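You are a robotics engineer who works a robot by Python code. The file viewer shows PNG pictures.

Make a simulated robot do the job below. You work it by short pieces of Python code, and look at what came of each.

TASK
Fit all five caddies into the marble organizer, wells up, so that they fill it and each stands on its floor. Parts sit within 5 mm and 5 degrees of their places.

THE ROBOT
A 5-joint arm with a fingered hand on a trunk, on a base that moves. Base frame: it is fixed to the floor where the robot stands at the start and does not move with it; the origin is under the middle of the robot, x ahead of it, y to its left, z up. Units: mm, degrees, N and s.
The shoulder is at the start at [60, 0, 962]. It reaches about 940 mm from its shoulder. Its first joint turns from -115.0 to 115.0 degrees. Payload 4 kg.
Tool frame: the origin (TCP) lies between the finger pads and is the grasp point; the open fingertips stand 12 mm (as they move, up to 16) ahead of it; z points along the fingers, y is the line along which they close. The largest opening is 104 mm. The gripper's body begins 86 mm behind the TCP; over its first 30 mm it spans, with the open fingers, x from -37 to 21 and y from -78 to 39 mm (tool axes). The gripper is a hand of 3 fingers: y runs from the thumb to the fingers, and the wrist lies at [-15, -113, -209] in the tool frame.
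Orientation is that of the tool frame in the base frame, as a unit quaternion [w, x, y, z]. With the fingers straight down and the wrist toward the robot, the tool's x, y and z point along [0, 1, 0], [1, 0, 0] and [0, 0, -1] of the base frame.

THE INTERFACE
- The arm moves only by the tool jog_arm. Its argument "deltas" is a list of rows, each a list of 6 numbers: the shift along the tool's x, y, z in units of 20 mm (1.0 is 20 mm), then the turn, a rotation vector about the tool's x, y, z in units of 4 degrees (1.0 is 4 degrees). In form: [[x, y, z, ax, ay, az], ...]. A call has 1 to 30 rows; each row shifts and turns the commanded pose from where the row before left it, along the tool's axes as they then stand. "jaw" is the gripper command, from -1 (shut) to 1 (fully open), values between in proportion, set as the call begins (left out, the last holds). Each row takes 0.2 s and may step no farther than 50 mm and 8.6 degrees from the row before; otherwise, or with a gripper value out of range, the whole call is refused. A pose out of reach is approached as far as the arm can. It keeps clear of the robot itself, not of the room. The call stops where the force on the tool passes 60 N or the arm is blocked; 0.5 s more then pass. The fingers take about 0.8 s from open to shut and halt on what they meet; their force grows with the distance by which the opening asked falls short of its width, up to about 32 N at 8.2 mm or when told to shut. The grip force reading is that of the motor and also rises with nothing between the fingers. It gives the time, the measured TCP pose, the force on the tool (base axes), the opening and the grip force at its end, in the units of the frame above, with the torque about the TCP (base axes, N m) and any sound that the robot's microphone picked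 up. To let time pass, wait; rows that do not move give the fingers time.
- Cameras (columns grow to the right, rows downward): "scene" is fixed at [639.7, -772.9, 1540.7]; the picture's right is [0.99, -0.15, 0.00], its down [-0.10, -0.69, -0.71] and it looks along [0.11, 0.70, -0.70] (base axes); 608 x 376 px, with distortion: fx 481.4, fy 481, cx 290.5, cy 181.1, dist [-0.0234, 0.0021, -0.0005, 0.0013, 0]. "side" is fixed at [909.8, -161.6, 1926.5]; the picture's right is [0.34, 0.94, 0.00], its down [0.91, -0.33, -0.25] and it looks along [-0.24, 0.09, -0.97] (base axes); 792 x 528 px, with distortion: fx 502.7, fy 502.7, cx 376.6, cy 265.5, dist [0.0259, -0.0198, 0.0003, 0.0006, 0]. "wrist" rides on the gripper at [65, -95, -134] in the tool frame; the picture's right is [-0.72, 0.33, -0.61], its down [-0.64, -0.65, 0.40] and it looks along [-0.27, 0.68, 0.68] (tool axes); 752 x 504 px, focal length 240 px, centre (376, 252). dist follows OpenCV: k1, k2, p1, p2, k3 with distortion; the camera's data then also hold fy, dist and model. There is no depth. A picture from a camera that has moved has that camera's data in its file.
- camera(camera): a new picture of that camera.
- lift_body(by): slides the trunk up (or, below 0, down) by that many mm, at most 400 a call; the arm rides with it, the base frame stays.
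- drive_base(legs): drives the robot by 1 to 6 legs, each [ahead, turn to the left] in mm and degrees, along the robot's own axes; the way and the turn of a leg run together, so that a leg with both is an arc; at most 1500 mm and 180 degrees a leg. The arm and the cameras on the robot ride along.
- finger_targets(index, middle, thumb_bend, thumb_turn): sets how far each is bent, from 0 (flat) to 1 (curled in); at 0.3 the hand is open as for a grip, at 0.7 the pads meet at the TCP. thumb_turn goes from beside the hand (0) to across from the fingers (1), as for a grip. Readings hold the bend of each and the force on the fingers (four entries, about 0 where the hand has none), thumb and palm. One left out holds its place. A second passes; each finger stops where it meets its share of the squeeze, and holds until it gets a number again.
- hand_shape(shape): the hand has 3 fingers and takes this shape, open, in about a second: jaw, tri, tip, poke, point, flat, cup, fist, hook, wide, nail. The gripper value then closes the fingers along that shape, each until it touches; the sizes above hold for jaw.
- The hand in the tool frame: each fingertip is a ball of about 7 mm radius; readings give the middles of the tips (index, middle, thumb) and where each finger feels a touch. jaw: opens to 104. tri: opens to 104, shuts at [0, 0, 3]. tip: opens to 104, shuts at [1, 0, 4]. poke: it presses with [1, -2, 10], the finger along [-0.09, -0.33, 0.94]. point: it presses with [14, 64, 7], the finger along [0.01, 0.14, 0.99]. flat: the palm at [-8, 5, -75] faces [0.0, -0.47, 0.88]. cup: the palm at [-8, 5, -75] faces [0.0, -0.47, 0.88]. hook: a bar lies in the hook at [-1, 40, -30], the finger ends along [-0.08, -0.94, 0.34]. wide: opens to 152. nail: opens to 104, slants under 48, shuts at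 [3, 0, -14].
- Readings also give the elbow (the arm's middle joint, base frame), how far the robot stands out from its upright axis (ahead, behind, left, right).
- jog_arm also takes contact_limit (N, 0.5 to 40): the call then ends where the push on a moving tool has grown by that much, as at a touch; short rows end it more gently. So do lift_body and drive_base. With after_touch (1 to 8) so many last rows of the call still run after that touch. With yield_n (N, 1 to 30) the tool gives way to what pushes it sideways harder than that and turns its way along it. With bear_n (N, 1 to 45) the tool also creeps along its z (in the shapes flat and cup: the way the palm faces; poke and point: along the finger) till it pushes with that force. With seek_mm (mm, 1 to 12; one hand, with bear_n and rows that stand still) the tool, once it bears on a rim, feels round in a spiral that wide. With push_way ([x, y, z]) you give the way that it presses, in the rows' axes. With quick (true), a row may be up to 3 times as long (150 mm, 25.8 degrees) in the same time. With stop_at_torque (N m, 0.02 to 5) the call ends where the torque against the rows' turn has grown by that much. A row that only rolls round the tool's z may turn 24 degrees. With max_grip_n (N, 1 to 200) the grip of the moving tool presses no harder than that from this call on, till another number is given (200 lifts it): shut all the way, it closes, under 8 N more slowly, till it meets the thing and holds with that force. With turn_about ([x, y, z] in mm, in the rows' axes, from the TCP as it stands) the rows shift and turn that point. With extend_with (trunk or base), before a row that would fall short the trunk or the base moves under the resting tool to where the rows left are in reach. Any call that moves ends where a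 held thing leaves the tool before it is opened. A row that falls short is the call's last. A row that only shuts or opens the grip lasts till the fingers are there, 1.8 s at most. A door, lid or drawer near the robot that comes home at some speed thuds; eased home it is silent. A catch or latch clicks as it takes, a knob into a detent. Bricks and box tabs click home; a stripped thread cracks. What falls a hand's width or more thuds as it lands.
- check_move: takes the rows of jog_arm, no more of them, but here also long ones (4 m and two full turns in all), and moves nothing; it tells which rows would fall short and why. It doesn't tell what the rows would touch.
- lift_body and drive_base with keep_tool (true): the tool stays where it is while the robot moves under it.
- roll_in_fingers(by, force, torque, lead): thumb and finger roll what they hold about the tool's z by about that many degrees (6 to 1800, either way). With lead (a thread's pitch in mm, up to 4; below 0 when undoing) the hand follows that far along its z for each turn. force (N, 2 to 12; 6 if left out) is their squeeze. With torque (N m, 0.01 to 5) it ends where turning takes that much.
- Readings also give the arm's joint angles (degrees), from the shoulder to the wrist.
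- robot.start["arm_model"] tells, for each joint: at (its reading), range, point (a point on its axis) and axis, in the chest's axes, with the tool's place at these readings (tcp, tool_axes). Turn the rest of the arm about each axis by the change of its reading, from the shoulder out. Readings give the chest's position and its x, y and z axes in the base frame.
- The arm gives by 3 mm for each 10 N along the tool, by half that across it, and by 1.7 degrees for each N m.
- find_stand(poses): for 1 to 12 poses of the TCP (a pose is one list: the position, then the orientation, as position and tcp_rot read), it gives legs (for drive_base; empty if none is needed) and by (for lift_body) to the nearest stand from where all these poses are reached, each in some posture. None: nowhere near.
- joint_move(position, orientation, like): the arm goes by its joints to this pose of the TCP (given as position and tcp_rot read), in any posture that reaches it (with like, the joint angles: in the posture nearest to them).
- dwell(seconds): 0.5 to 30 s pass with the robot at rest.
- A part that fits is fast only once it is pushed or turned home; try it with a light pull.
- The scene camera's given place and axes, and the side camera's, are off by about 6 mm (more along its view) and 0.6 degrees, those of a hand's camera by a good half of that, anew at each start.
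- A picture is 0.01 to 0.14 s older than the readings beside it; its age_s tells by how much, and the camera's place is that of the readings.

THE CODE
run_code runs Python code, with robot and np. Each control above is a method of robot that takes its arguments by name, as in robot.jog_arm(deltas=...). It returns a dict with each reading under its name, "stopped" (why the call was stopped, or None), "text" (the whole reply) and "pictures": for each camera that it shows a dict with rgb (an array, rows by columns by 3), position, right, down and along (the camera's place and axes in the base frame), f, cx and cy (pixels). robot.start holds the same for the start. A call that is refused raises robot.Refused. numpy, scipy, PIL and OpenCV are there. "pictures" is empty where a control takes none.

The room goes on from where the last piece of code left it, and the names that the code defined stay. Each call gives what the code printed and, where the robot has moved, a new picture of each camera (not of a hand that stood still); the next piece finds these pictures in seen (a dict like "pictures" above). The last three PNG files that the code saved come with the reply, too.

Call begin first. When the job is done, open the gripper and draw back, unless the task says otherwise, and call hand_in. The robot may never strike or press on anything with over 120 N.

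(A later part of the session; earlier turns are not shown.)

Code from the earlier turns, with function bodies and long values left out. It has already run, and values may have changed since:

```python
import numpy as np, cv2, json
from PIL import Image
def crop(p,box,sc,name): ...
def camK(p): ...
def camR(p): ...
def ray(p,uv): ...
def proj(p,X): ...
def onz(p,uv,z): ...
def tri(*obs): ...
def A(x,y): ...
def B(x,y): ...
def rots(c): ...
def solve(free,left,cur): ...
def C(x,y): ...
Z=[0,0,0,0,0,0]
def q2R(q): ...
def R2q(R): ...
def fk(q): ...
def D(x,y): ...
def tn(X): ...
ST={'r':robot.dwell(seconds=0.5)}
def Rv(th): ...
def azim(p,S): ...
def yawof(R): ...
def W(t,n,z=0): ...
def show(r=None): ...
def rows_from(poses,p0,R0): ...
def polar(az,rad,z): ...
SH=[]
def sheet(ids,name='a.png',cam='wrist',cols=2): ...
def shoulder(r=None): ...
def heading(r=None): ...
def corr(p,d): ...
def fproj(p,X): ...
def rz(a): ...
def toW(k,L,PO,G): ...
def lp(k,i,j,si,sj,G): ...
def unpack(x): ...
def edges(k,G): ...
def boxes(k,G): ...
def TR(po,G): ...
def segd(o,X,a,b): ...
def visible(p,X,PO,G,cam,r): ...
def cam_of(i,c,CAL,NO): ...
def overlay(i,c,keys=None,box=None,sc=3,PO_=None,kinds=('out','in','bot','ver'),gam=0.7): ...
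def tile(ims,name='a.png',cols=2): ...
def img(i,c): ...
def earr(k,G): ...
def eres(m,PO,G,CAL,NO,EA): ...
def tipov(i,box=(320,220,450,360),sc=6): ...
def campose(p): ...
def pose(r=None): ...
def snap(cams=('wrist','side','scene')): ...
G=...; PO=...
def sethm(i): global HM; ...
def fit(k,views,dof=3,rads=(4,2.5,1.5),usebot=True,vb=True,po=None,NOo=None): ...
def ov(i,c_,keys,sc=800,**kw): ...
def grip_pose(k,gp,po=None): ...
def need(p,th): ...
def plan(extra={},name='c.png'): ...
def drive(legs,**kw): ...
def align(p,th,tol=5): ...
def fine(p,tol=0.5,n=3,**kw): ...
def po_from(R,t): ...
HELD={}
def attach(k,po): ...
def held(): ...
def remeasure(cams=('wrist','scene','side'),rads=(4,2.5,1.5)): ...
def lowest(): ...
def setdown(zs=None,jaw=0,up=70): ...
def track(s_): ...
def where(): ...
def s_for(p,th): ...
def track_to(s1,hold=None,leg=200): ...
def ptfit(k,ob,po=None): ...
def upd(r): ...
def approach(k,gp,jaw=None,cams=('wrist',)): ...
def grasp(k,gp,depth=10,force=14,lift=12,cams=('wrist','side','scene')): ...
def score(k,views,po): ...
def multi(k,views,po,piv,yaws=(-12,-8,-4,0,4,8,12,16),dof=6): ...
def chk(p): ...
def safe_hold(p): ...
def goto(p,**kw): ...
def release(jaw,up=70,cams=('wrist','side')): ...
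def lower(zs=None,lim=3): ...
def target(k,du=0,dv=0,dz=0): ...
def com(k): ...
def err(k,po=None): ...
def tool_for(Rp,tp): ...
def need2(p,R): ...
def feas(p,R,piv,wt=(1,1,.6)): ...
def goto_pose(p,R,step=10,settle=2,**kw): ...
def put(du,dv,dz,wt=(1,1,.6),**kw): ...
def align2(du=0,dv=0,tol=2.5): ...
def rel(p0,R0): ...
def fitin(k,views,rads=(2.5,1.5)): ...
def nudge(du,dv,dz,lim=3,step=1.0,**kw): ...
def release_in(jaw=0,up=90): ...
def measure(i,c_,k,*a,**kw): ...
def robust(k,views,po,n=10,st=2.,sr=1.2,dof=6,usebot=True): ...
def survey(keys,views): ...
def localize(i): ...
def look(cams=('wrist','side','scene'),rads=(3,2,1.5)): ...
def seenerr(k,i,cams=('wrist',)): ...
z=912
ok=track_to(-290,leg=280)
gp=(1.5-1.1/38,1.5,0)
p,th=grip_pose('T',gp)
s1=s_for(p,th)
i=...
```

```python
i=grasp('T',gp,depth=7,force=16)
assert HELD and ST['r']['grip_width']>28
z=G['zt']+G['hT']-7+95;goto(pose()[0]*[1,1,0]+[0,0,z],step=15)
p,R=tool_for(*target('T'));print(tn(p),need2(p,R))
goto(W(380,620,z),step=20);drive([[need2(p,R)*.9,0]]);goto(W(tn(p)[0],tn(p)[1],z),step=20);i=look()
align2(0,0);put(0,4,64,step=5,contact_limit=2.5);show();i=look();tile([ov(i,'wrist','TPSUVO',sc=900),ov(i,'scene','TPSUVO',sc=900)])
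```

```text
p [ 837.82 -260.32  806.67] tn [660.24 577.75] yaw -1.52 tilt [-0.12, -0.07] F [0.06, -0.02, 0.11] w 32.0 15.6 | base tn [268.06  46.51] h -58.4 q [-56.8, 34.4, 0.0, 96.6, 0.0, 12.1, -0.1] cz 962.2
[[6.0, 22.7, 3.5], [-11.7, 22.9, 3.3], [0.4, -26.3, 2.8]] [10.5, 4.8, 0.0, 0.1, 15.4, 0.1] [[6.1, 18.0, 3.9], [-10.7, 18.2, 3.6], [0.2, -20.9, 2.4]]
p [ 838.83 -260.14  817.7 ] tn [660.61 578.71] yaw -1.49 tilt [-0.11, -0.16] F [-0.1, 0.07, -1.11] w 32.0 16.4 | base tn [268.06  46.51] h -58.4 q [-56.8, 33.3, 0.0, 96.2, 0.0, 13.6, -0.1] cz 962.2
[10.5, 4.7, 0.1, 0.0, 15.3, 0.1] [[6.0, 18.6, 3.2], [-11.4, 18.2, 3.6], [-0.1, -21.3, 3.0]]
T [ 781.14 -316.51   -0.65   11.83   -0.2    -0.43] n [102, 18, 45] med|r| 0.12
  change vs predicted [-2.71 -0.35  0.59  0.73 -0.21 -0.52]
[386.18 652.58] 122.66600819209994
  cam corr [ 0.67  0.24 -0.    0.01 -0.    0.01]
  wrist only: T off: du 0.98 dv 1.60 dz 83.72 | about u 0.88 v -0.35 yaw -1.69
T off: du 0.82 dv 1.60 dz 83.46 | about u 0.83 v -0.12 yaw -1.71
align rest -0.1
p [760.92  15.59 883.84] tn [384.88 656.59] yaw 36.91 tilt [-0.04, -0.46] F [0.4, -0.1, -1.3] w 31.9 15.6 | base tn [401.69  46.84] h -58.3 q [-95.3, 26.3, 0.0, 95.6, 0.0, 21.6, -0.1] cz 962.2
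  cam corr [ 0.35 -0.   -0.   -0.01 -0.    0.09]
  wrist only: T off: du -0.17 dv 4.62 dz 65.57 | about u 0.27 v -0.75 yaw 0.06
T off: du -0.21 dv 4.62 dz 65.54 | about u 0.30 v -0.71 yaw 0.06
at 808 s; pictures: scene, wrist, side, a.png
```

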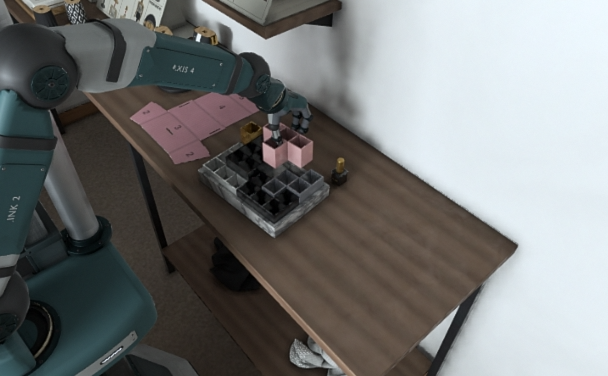

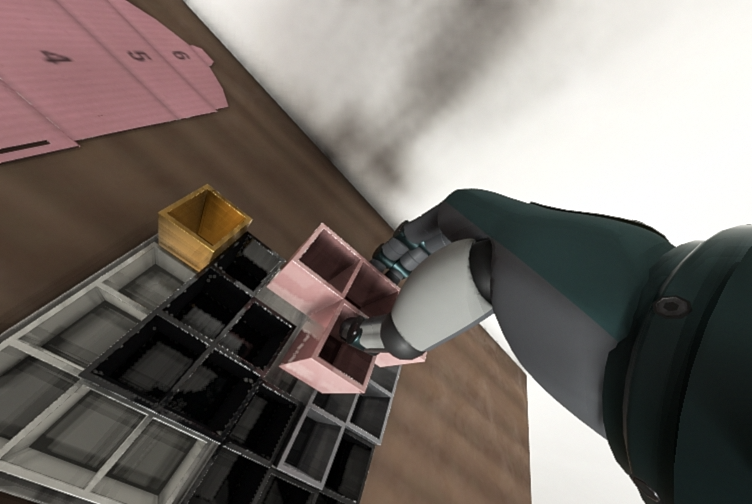

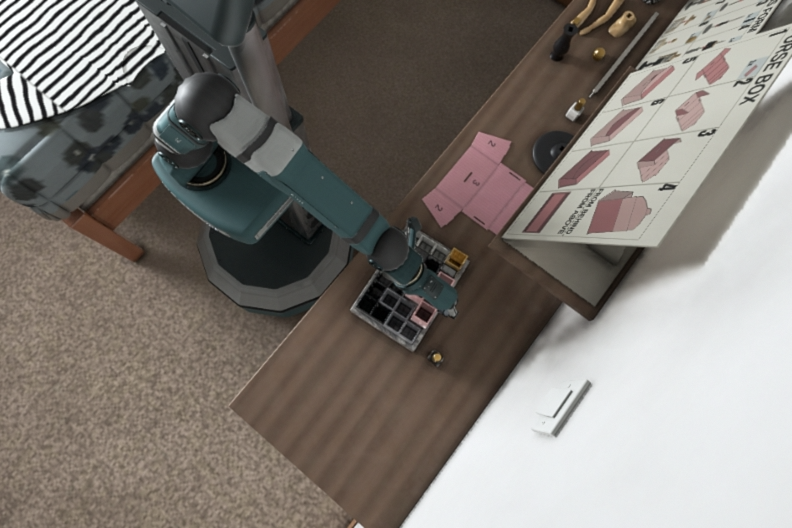

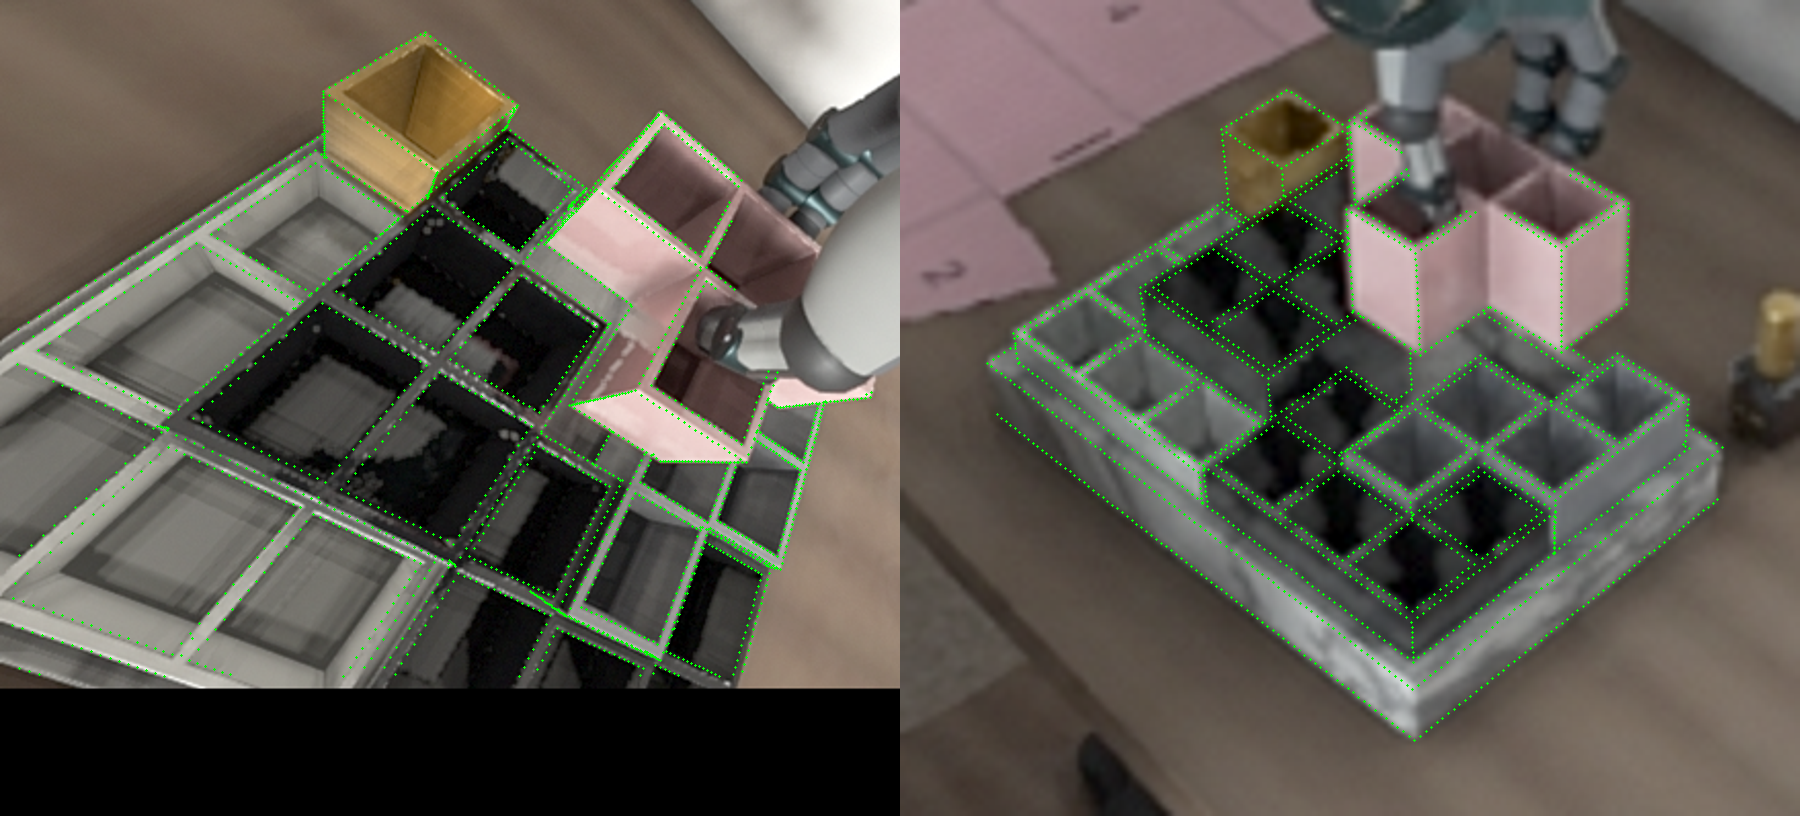

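```python
r=nudge(0.5,-1,-14,lim=2.5,step=1.5);i=look();e,a=err('T')
if not r['stopped']:
    r=nudge(0.2-e[0],0,22-e[2],lim=2.5,step=1.5);i=look();e,a=err('T')
if e[2]<25:
    r=nudge(0,-0.8-e[1],0,lim=2.5);i=look()
    r=nudge(0,0,-27,lim=3,step=1.5);i=look()
tile([ov(i,'wrist','TPSUVO',sc=900),ov(i,'scene','TPSUVO',sc=900)])
```

```text
moved [ -1.11  -1.33 -15.78] F(u,v,z) [-0.05 -0.11 -1.29] [10.5, 5.8, 0.1, 0.1, 16.4, 0.0]
  cam corr [ 0.86 -0.03 -0.44  0.02 -0.03 -0.01]
  wrist only: T off: du -0.54 dv 3.29 dz 50.67 | about u 0.24 v -0.97 yaw -0.02
T off: du -0.88 dv 3.19 dz 50.56 | about u 0.18 v -0.62 yaw 0.05
T off: du -0.88 dv 3.19 dz 50.56 | about u 0.18 v -0.62 yaw 0.05
  moved [  2.57   0.27 -28.49] F(u,v,z) [-0.45 -0.08 -1.28] [10.4, 5.7, 0.0, 0.0, 16.1, 0.0]
  cam corr [ 0.21  0.2  -0.86  0.01  0.01  0.11]
  wrist only: T off: du 1.46 dv 2.68 dz 23.12 | about u 0.08 v -0.10 yaw 0.83
T off: du 1.45 dv 2.72 dz 23.05 | about u 0.10 v -0.07 yaw 0.85
T off: du 1.45 dv 2.72 dz 23.05 | about u 0.10 v -0.07 yaw 0.85
  moved [-0.59 -3.66 -1.16] F(u,v,z) [-0.03  0.04 -0.89] [11.1, 5.0, 0.0, 0.0, 16.0, 0.0]
  cam corr [ 0.47 -0.11  0.12  0.01 -0.08  0.09]
  wrist only: T off: du 2.00 dv 0.10 dz 22.57 | about u 0.71 v -1.41 yaw -0.41
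T off: du 1.26 dv -0.31 dz 22.34 | about u 0.34 v -0.63 yaw -0.32
STOPPED: stopped in row 18: the force on the tool changed by as much as was asked; the commanded pose now lies on the r
  moved [ -1.42  -0.08 -22.33] F(u,v,z) [ 0.36 -1.02 -0.5 ] [10.5, 5.2, 0.0, 0.0, 16.2, 0.0]
  cam corr [ 0.13 -0.02 -0.4  -0.02  0.02  0.05]
  wrist only: T off: du -0.19 dv -0.36 dz 0.42 | about u 0.61 v -0.12 yaw 0.37
T off: du -0.44 dv -0.85 dz 0.68 | about u 0.30 v -0.05 yaw 0.21
at 821 s; pictures: scene, wrist, side, a.png
```

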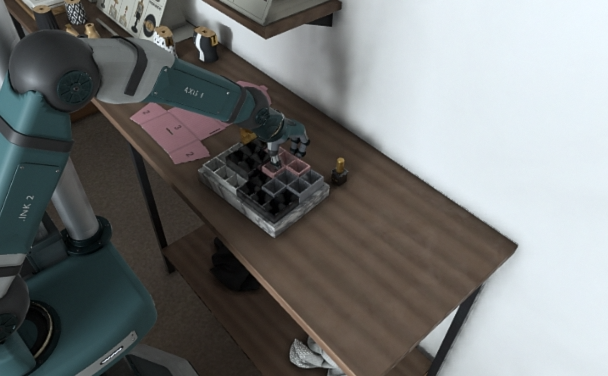

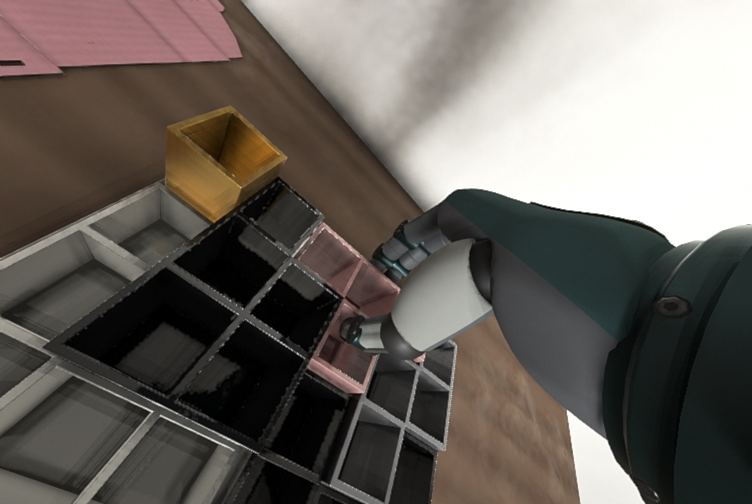

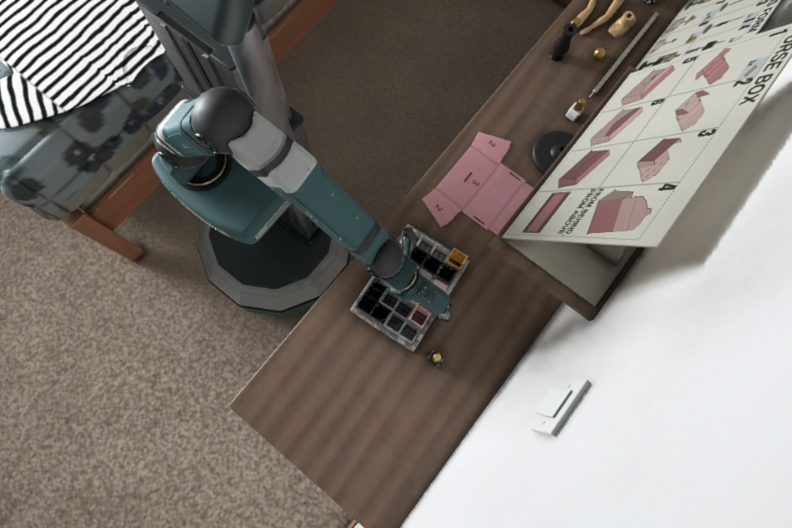

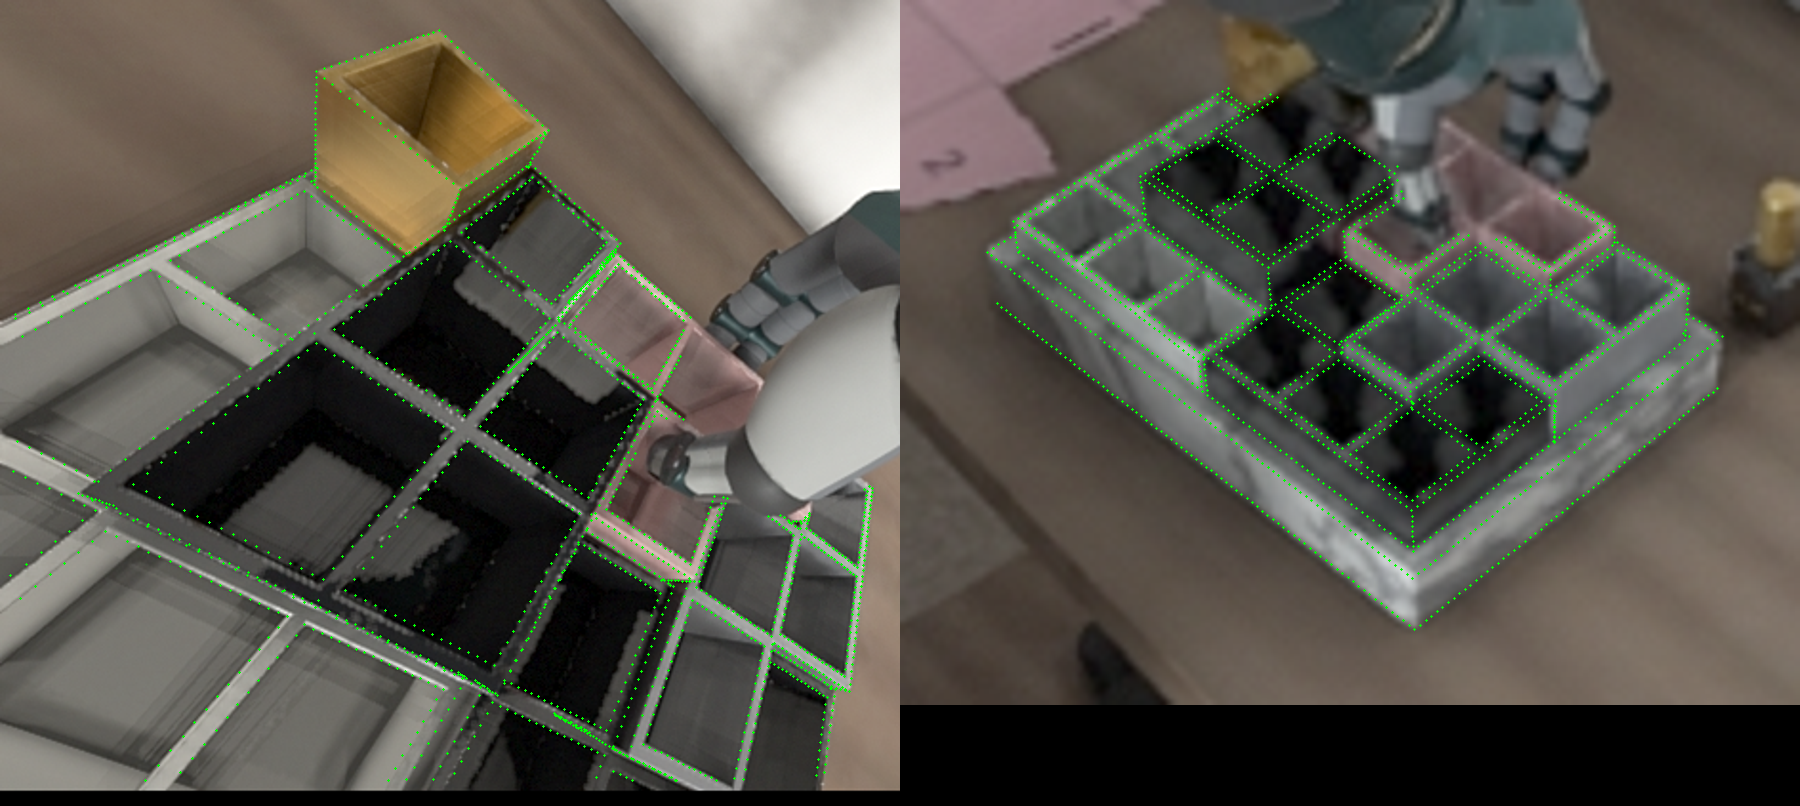

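```python
i=release_in(up=90);localize(i)
goto(W(520,560,920));j=look();goto(W(600,420,960));upd(robot.jog_arm(deltas=[Z]*5,jaw=1))
goto(polar(heading()+45,430,980),polar=True);upd(robot.dwell(seconds=3));m=snap();show()
fit('O',[(m,'side'),(m,'scene')])
for k in 'VUSPT': PO[k]=fitin(k,[(i,'wrist'),(j,'wrist'),(m,'side'),(m,'scene')])
def cr(i_,c_,box,sc): return np.array(Image.fromarray(SH[i_][c_]['rgb']).crop(box).resize((int((box[2]-box[0])*sc),int((box[3]-box[1])*sc)),Image.LANCZOS))
tile([cr(m,'side',(335,210,485,375),5.5),cr(m,'scene',(185,110,365,250),5)],'a.png')
tile([cr(1,'side',(400,0,700,380),2.5),cr(m,'side',(400,0,700,380),2.5)],'b.png')
tile([cr(1,'scene',(0,0,400,240),2.2),cr(m,'scene',(0,0,400,240),2.2)],'c.png')
```

```text
open 52.2 [0.0, 0.0, 0.1, 0.0, 0.0, 0.1]
T off: du -0.40 dv -1.05 dz -0.51 | about u 0.14 v -1.05 yaw -0.42
  cam corr [ 0.4  -0.53  1.45 -0.01  0.01 -0.04]
p [ 699.61 -466.79  980.77] tn [763.87 351.93] yaw -15.36 tilt [-0.06, -0.51] F [0.06, 0.02, -0.2] w 98.9 0.0 | base tn [401.69  46.84] h -58.3 q [-42.9, -9.3, 0.0, 123.4, 0.0, 29.3, 0.0] cz 962.2
O [572.1   37.31 -52.83] n [136, 41] med|r| 0.23
V off: du -1.32 dv -1.37 dz -0.16 | about u -0.52 v 0.67 yaw -0.09
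U off: du 0.83 dv -1.35 dz -0.25 | about u -0.42 v -0.11 yaw -0.04
S off: du 0.52 dv -1.99 dz 0.38 | about u -0.15 v 0.21 yaw -0.06
P off: du -0.83 dv -1.75 dz -0.50 | about u 0.07 v 0.11 yaw -0.28
T off: du -0.31 dv -1.00 dz 0.48 | about u 0.10 v -0.25 yaw -0.12
at 841 s; pictures: scene, wrist, side, a.png, b.png, c.png
```

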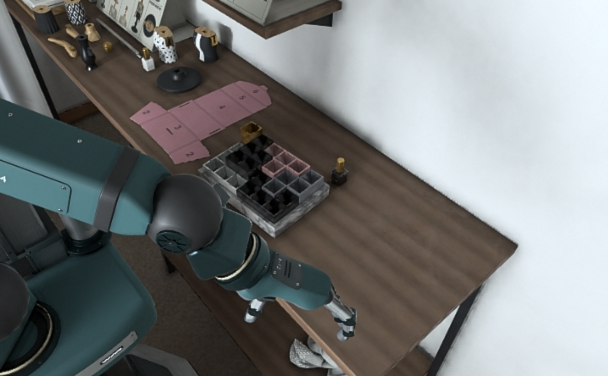

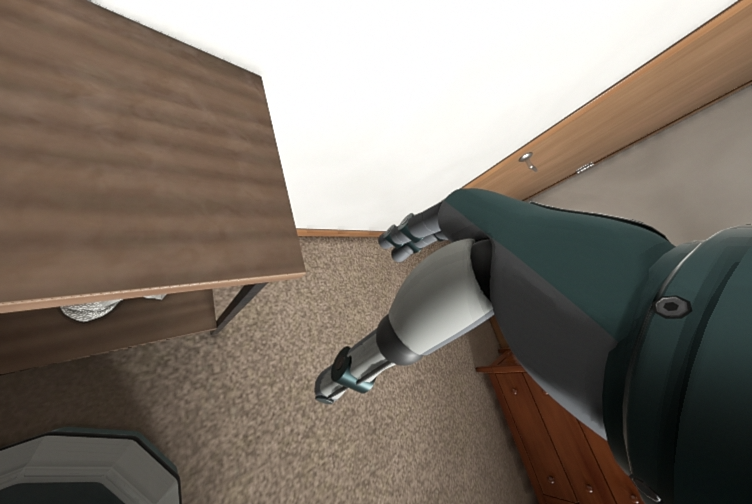

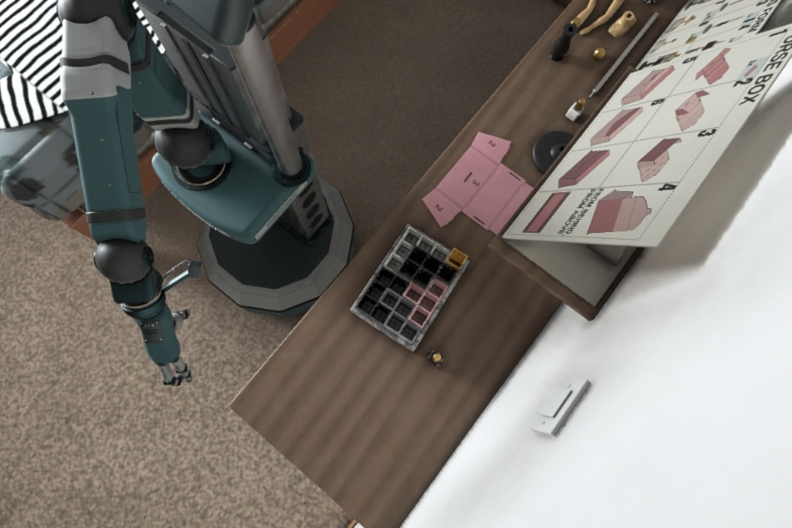

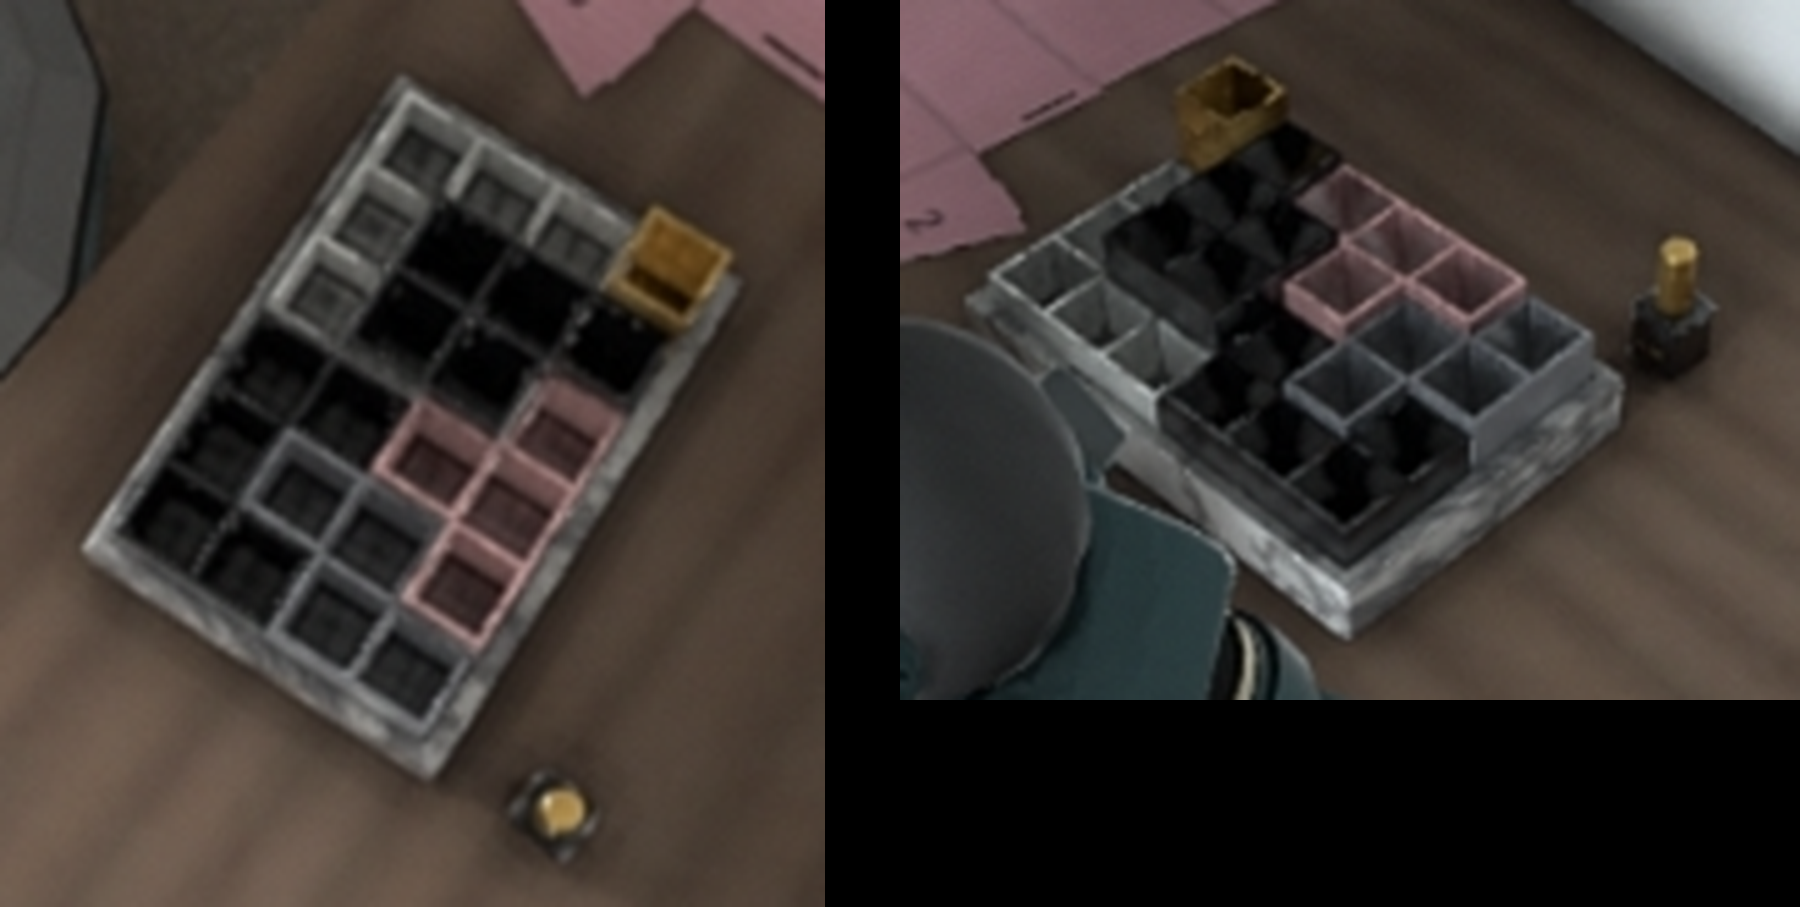

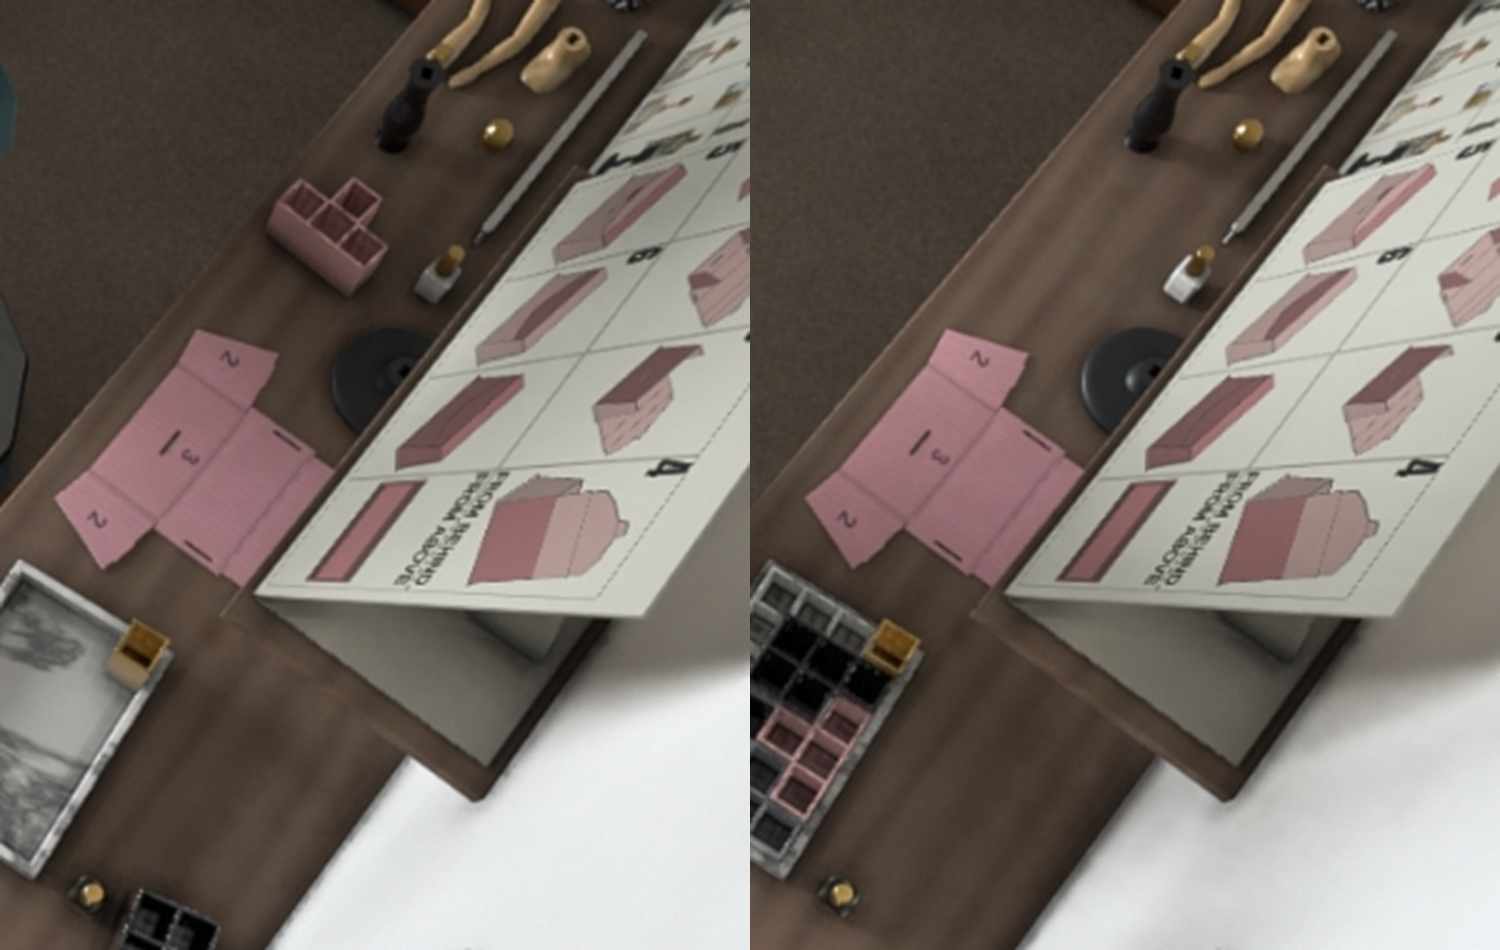

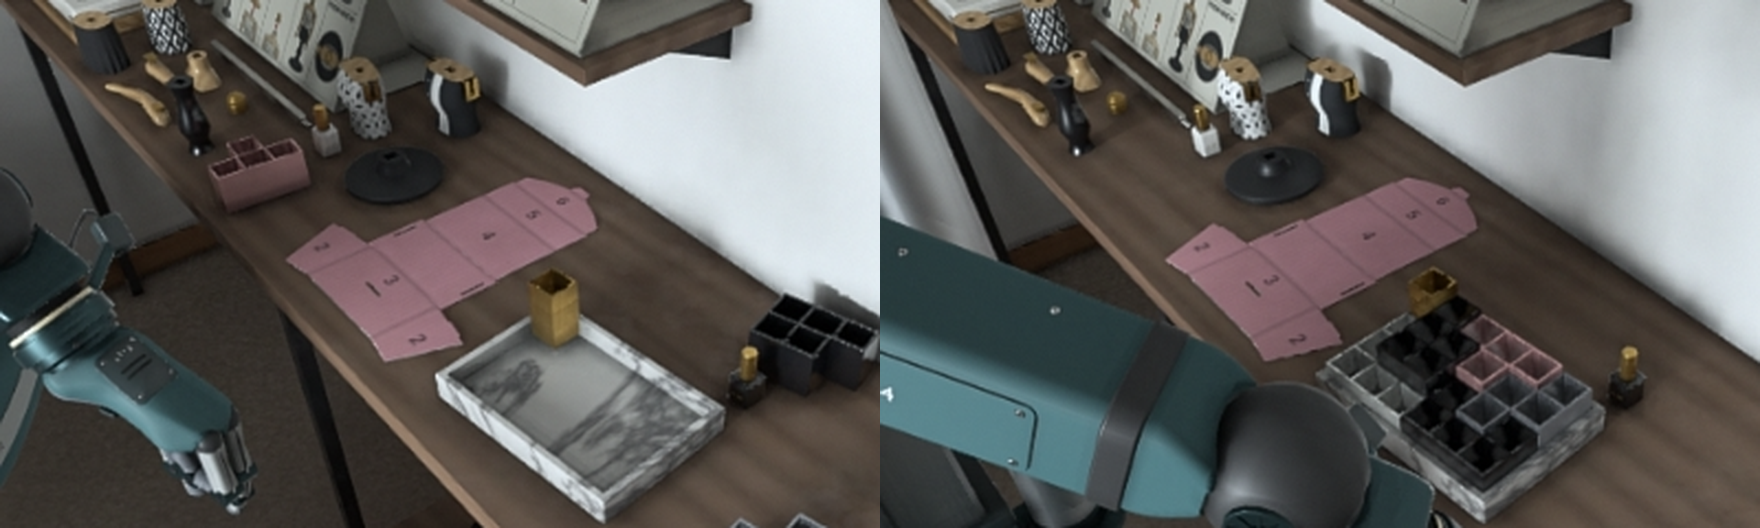

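Request:
hand_in()

```text
Handed in.
```

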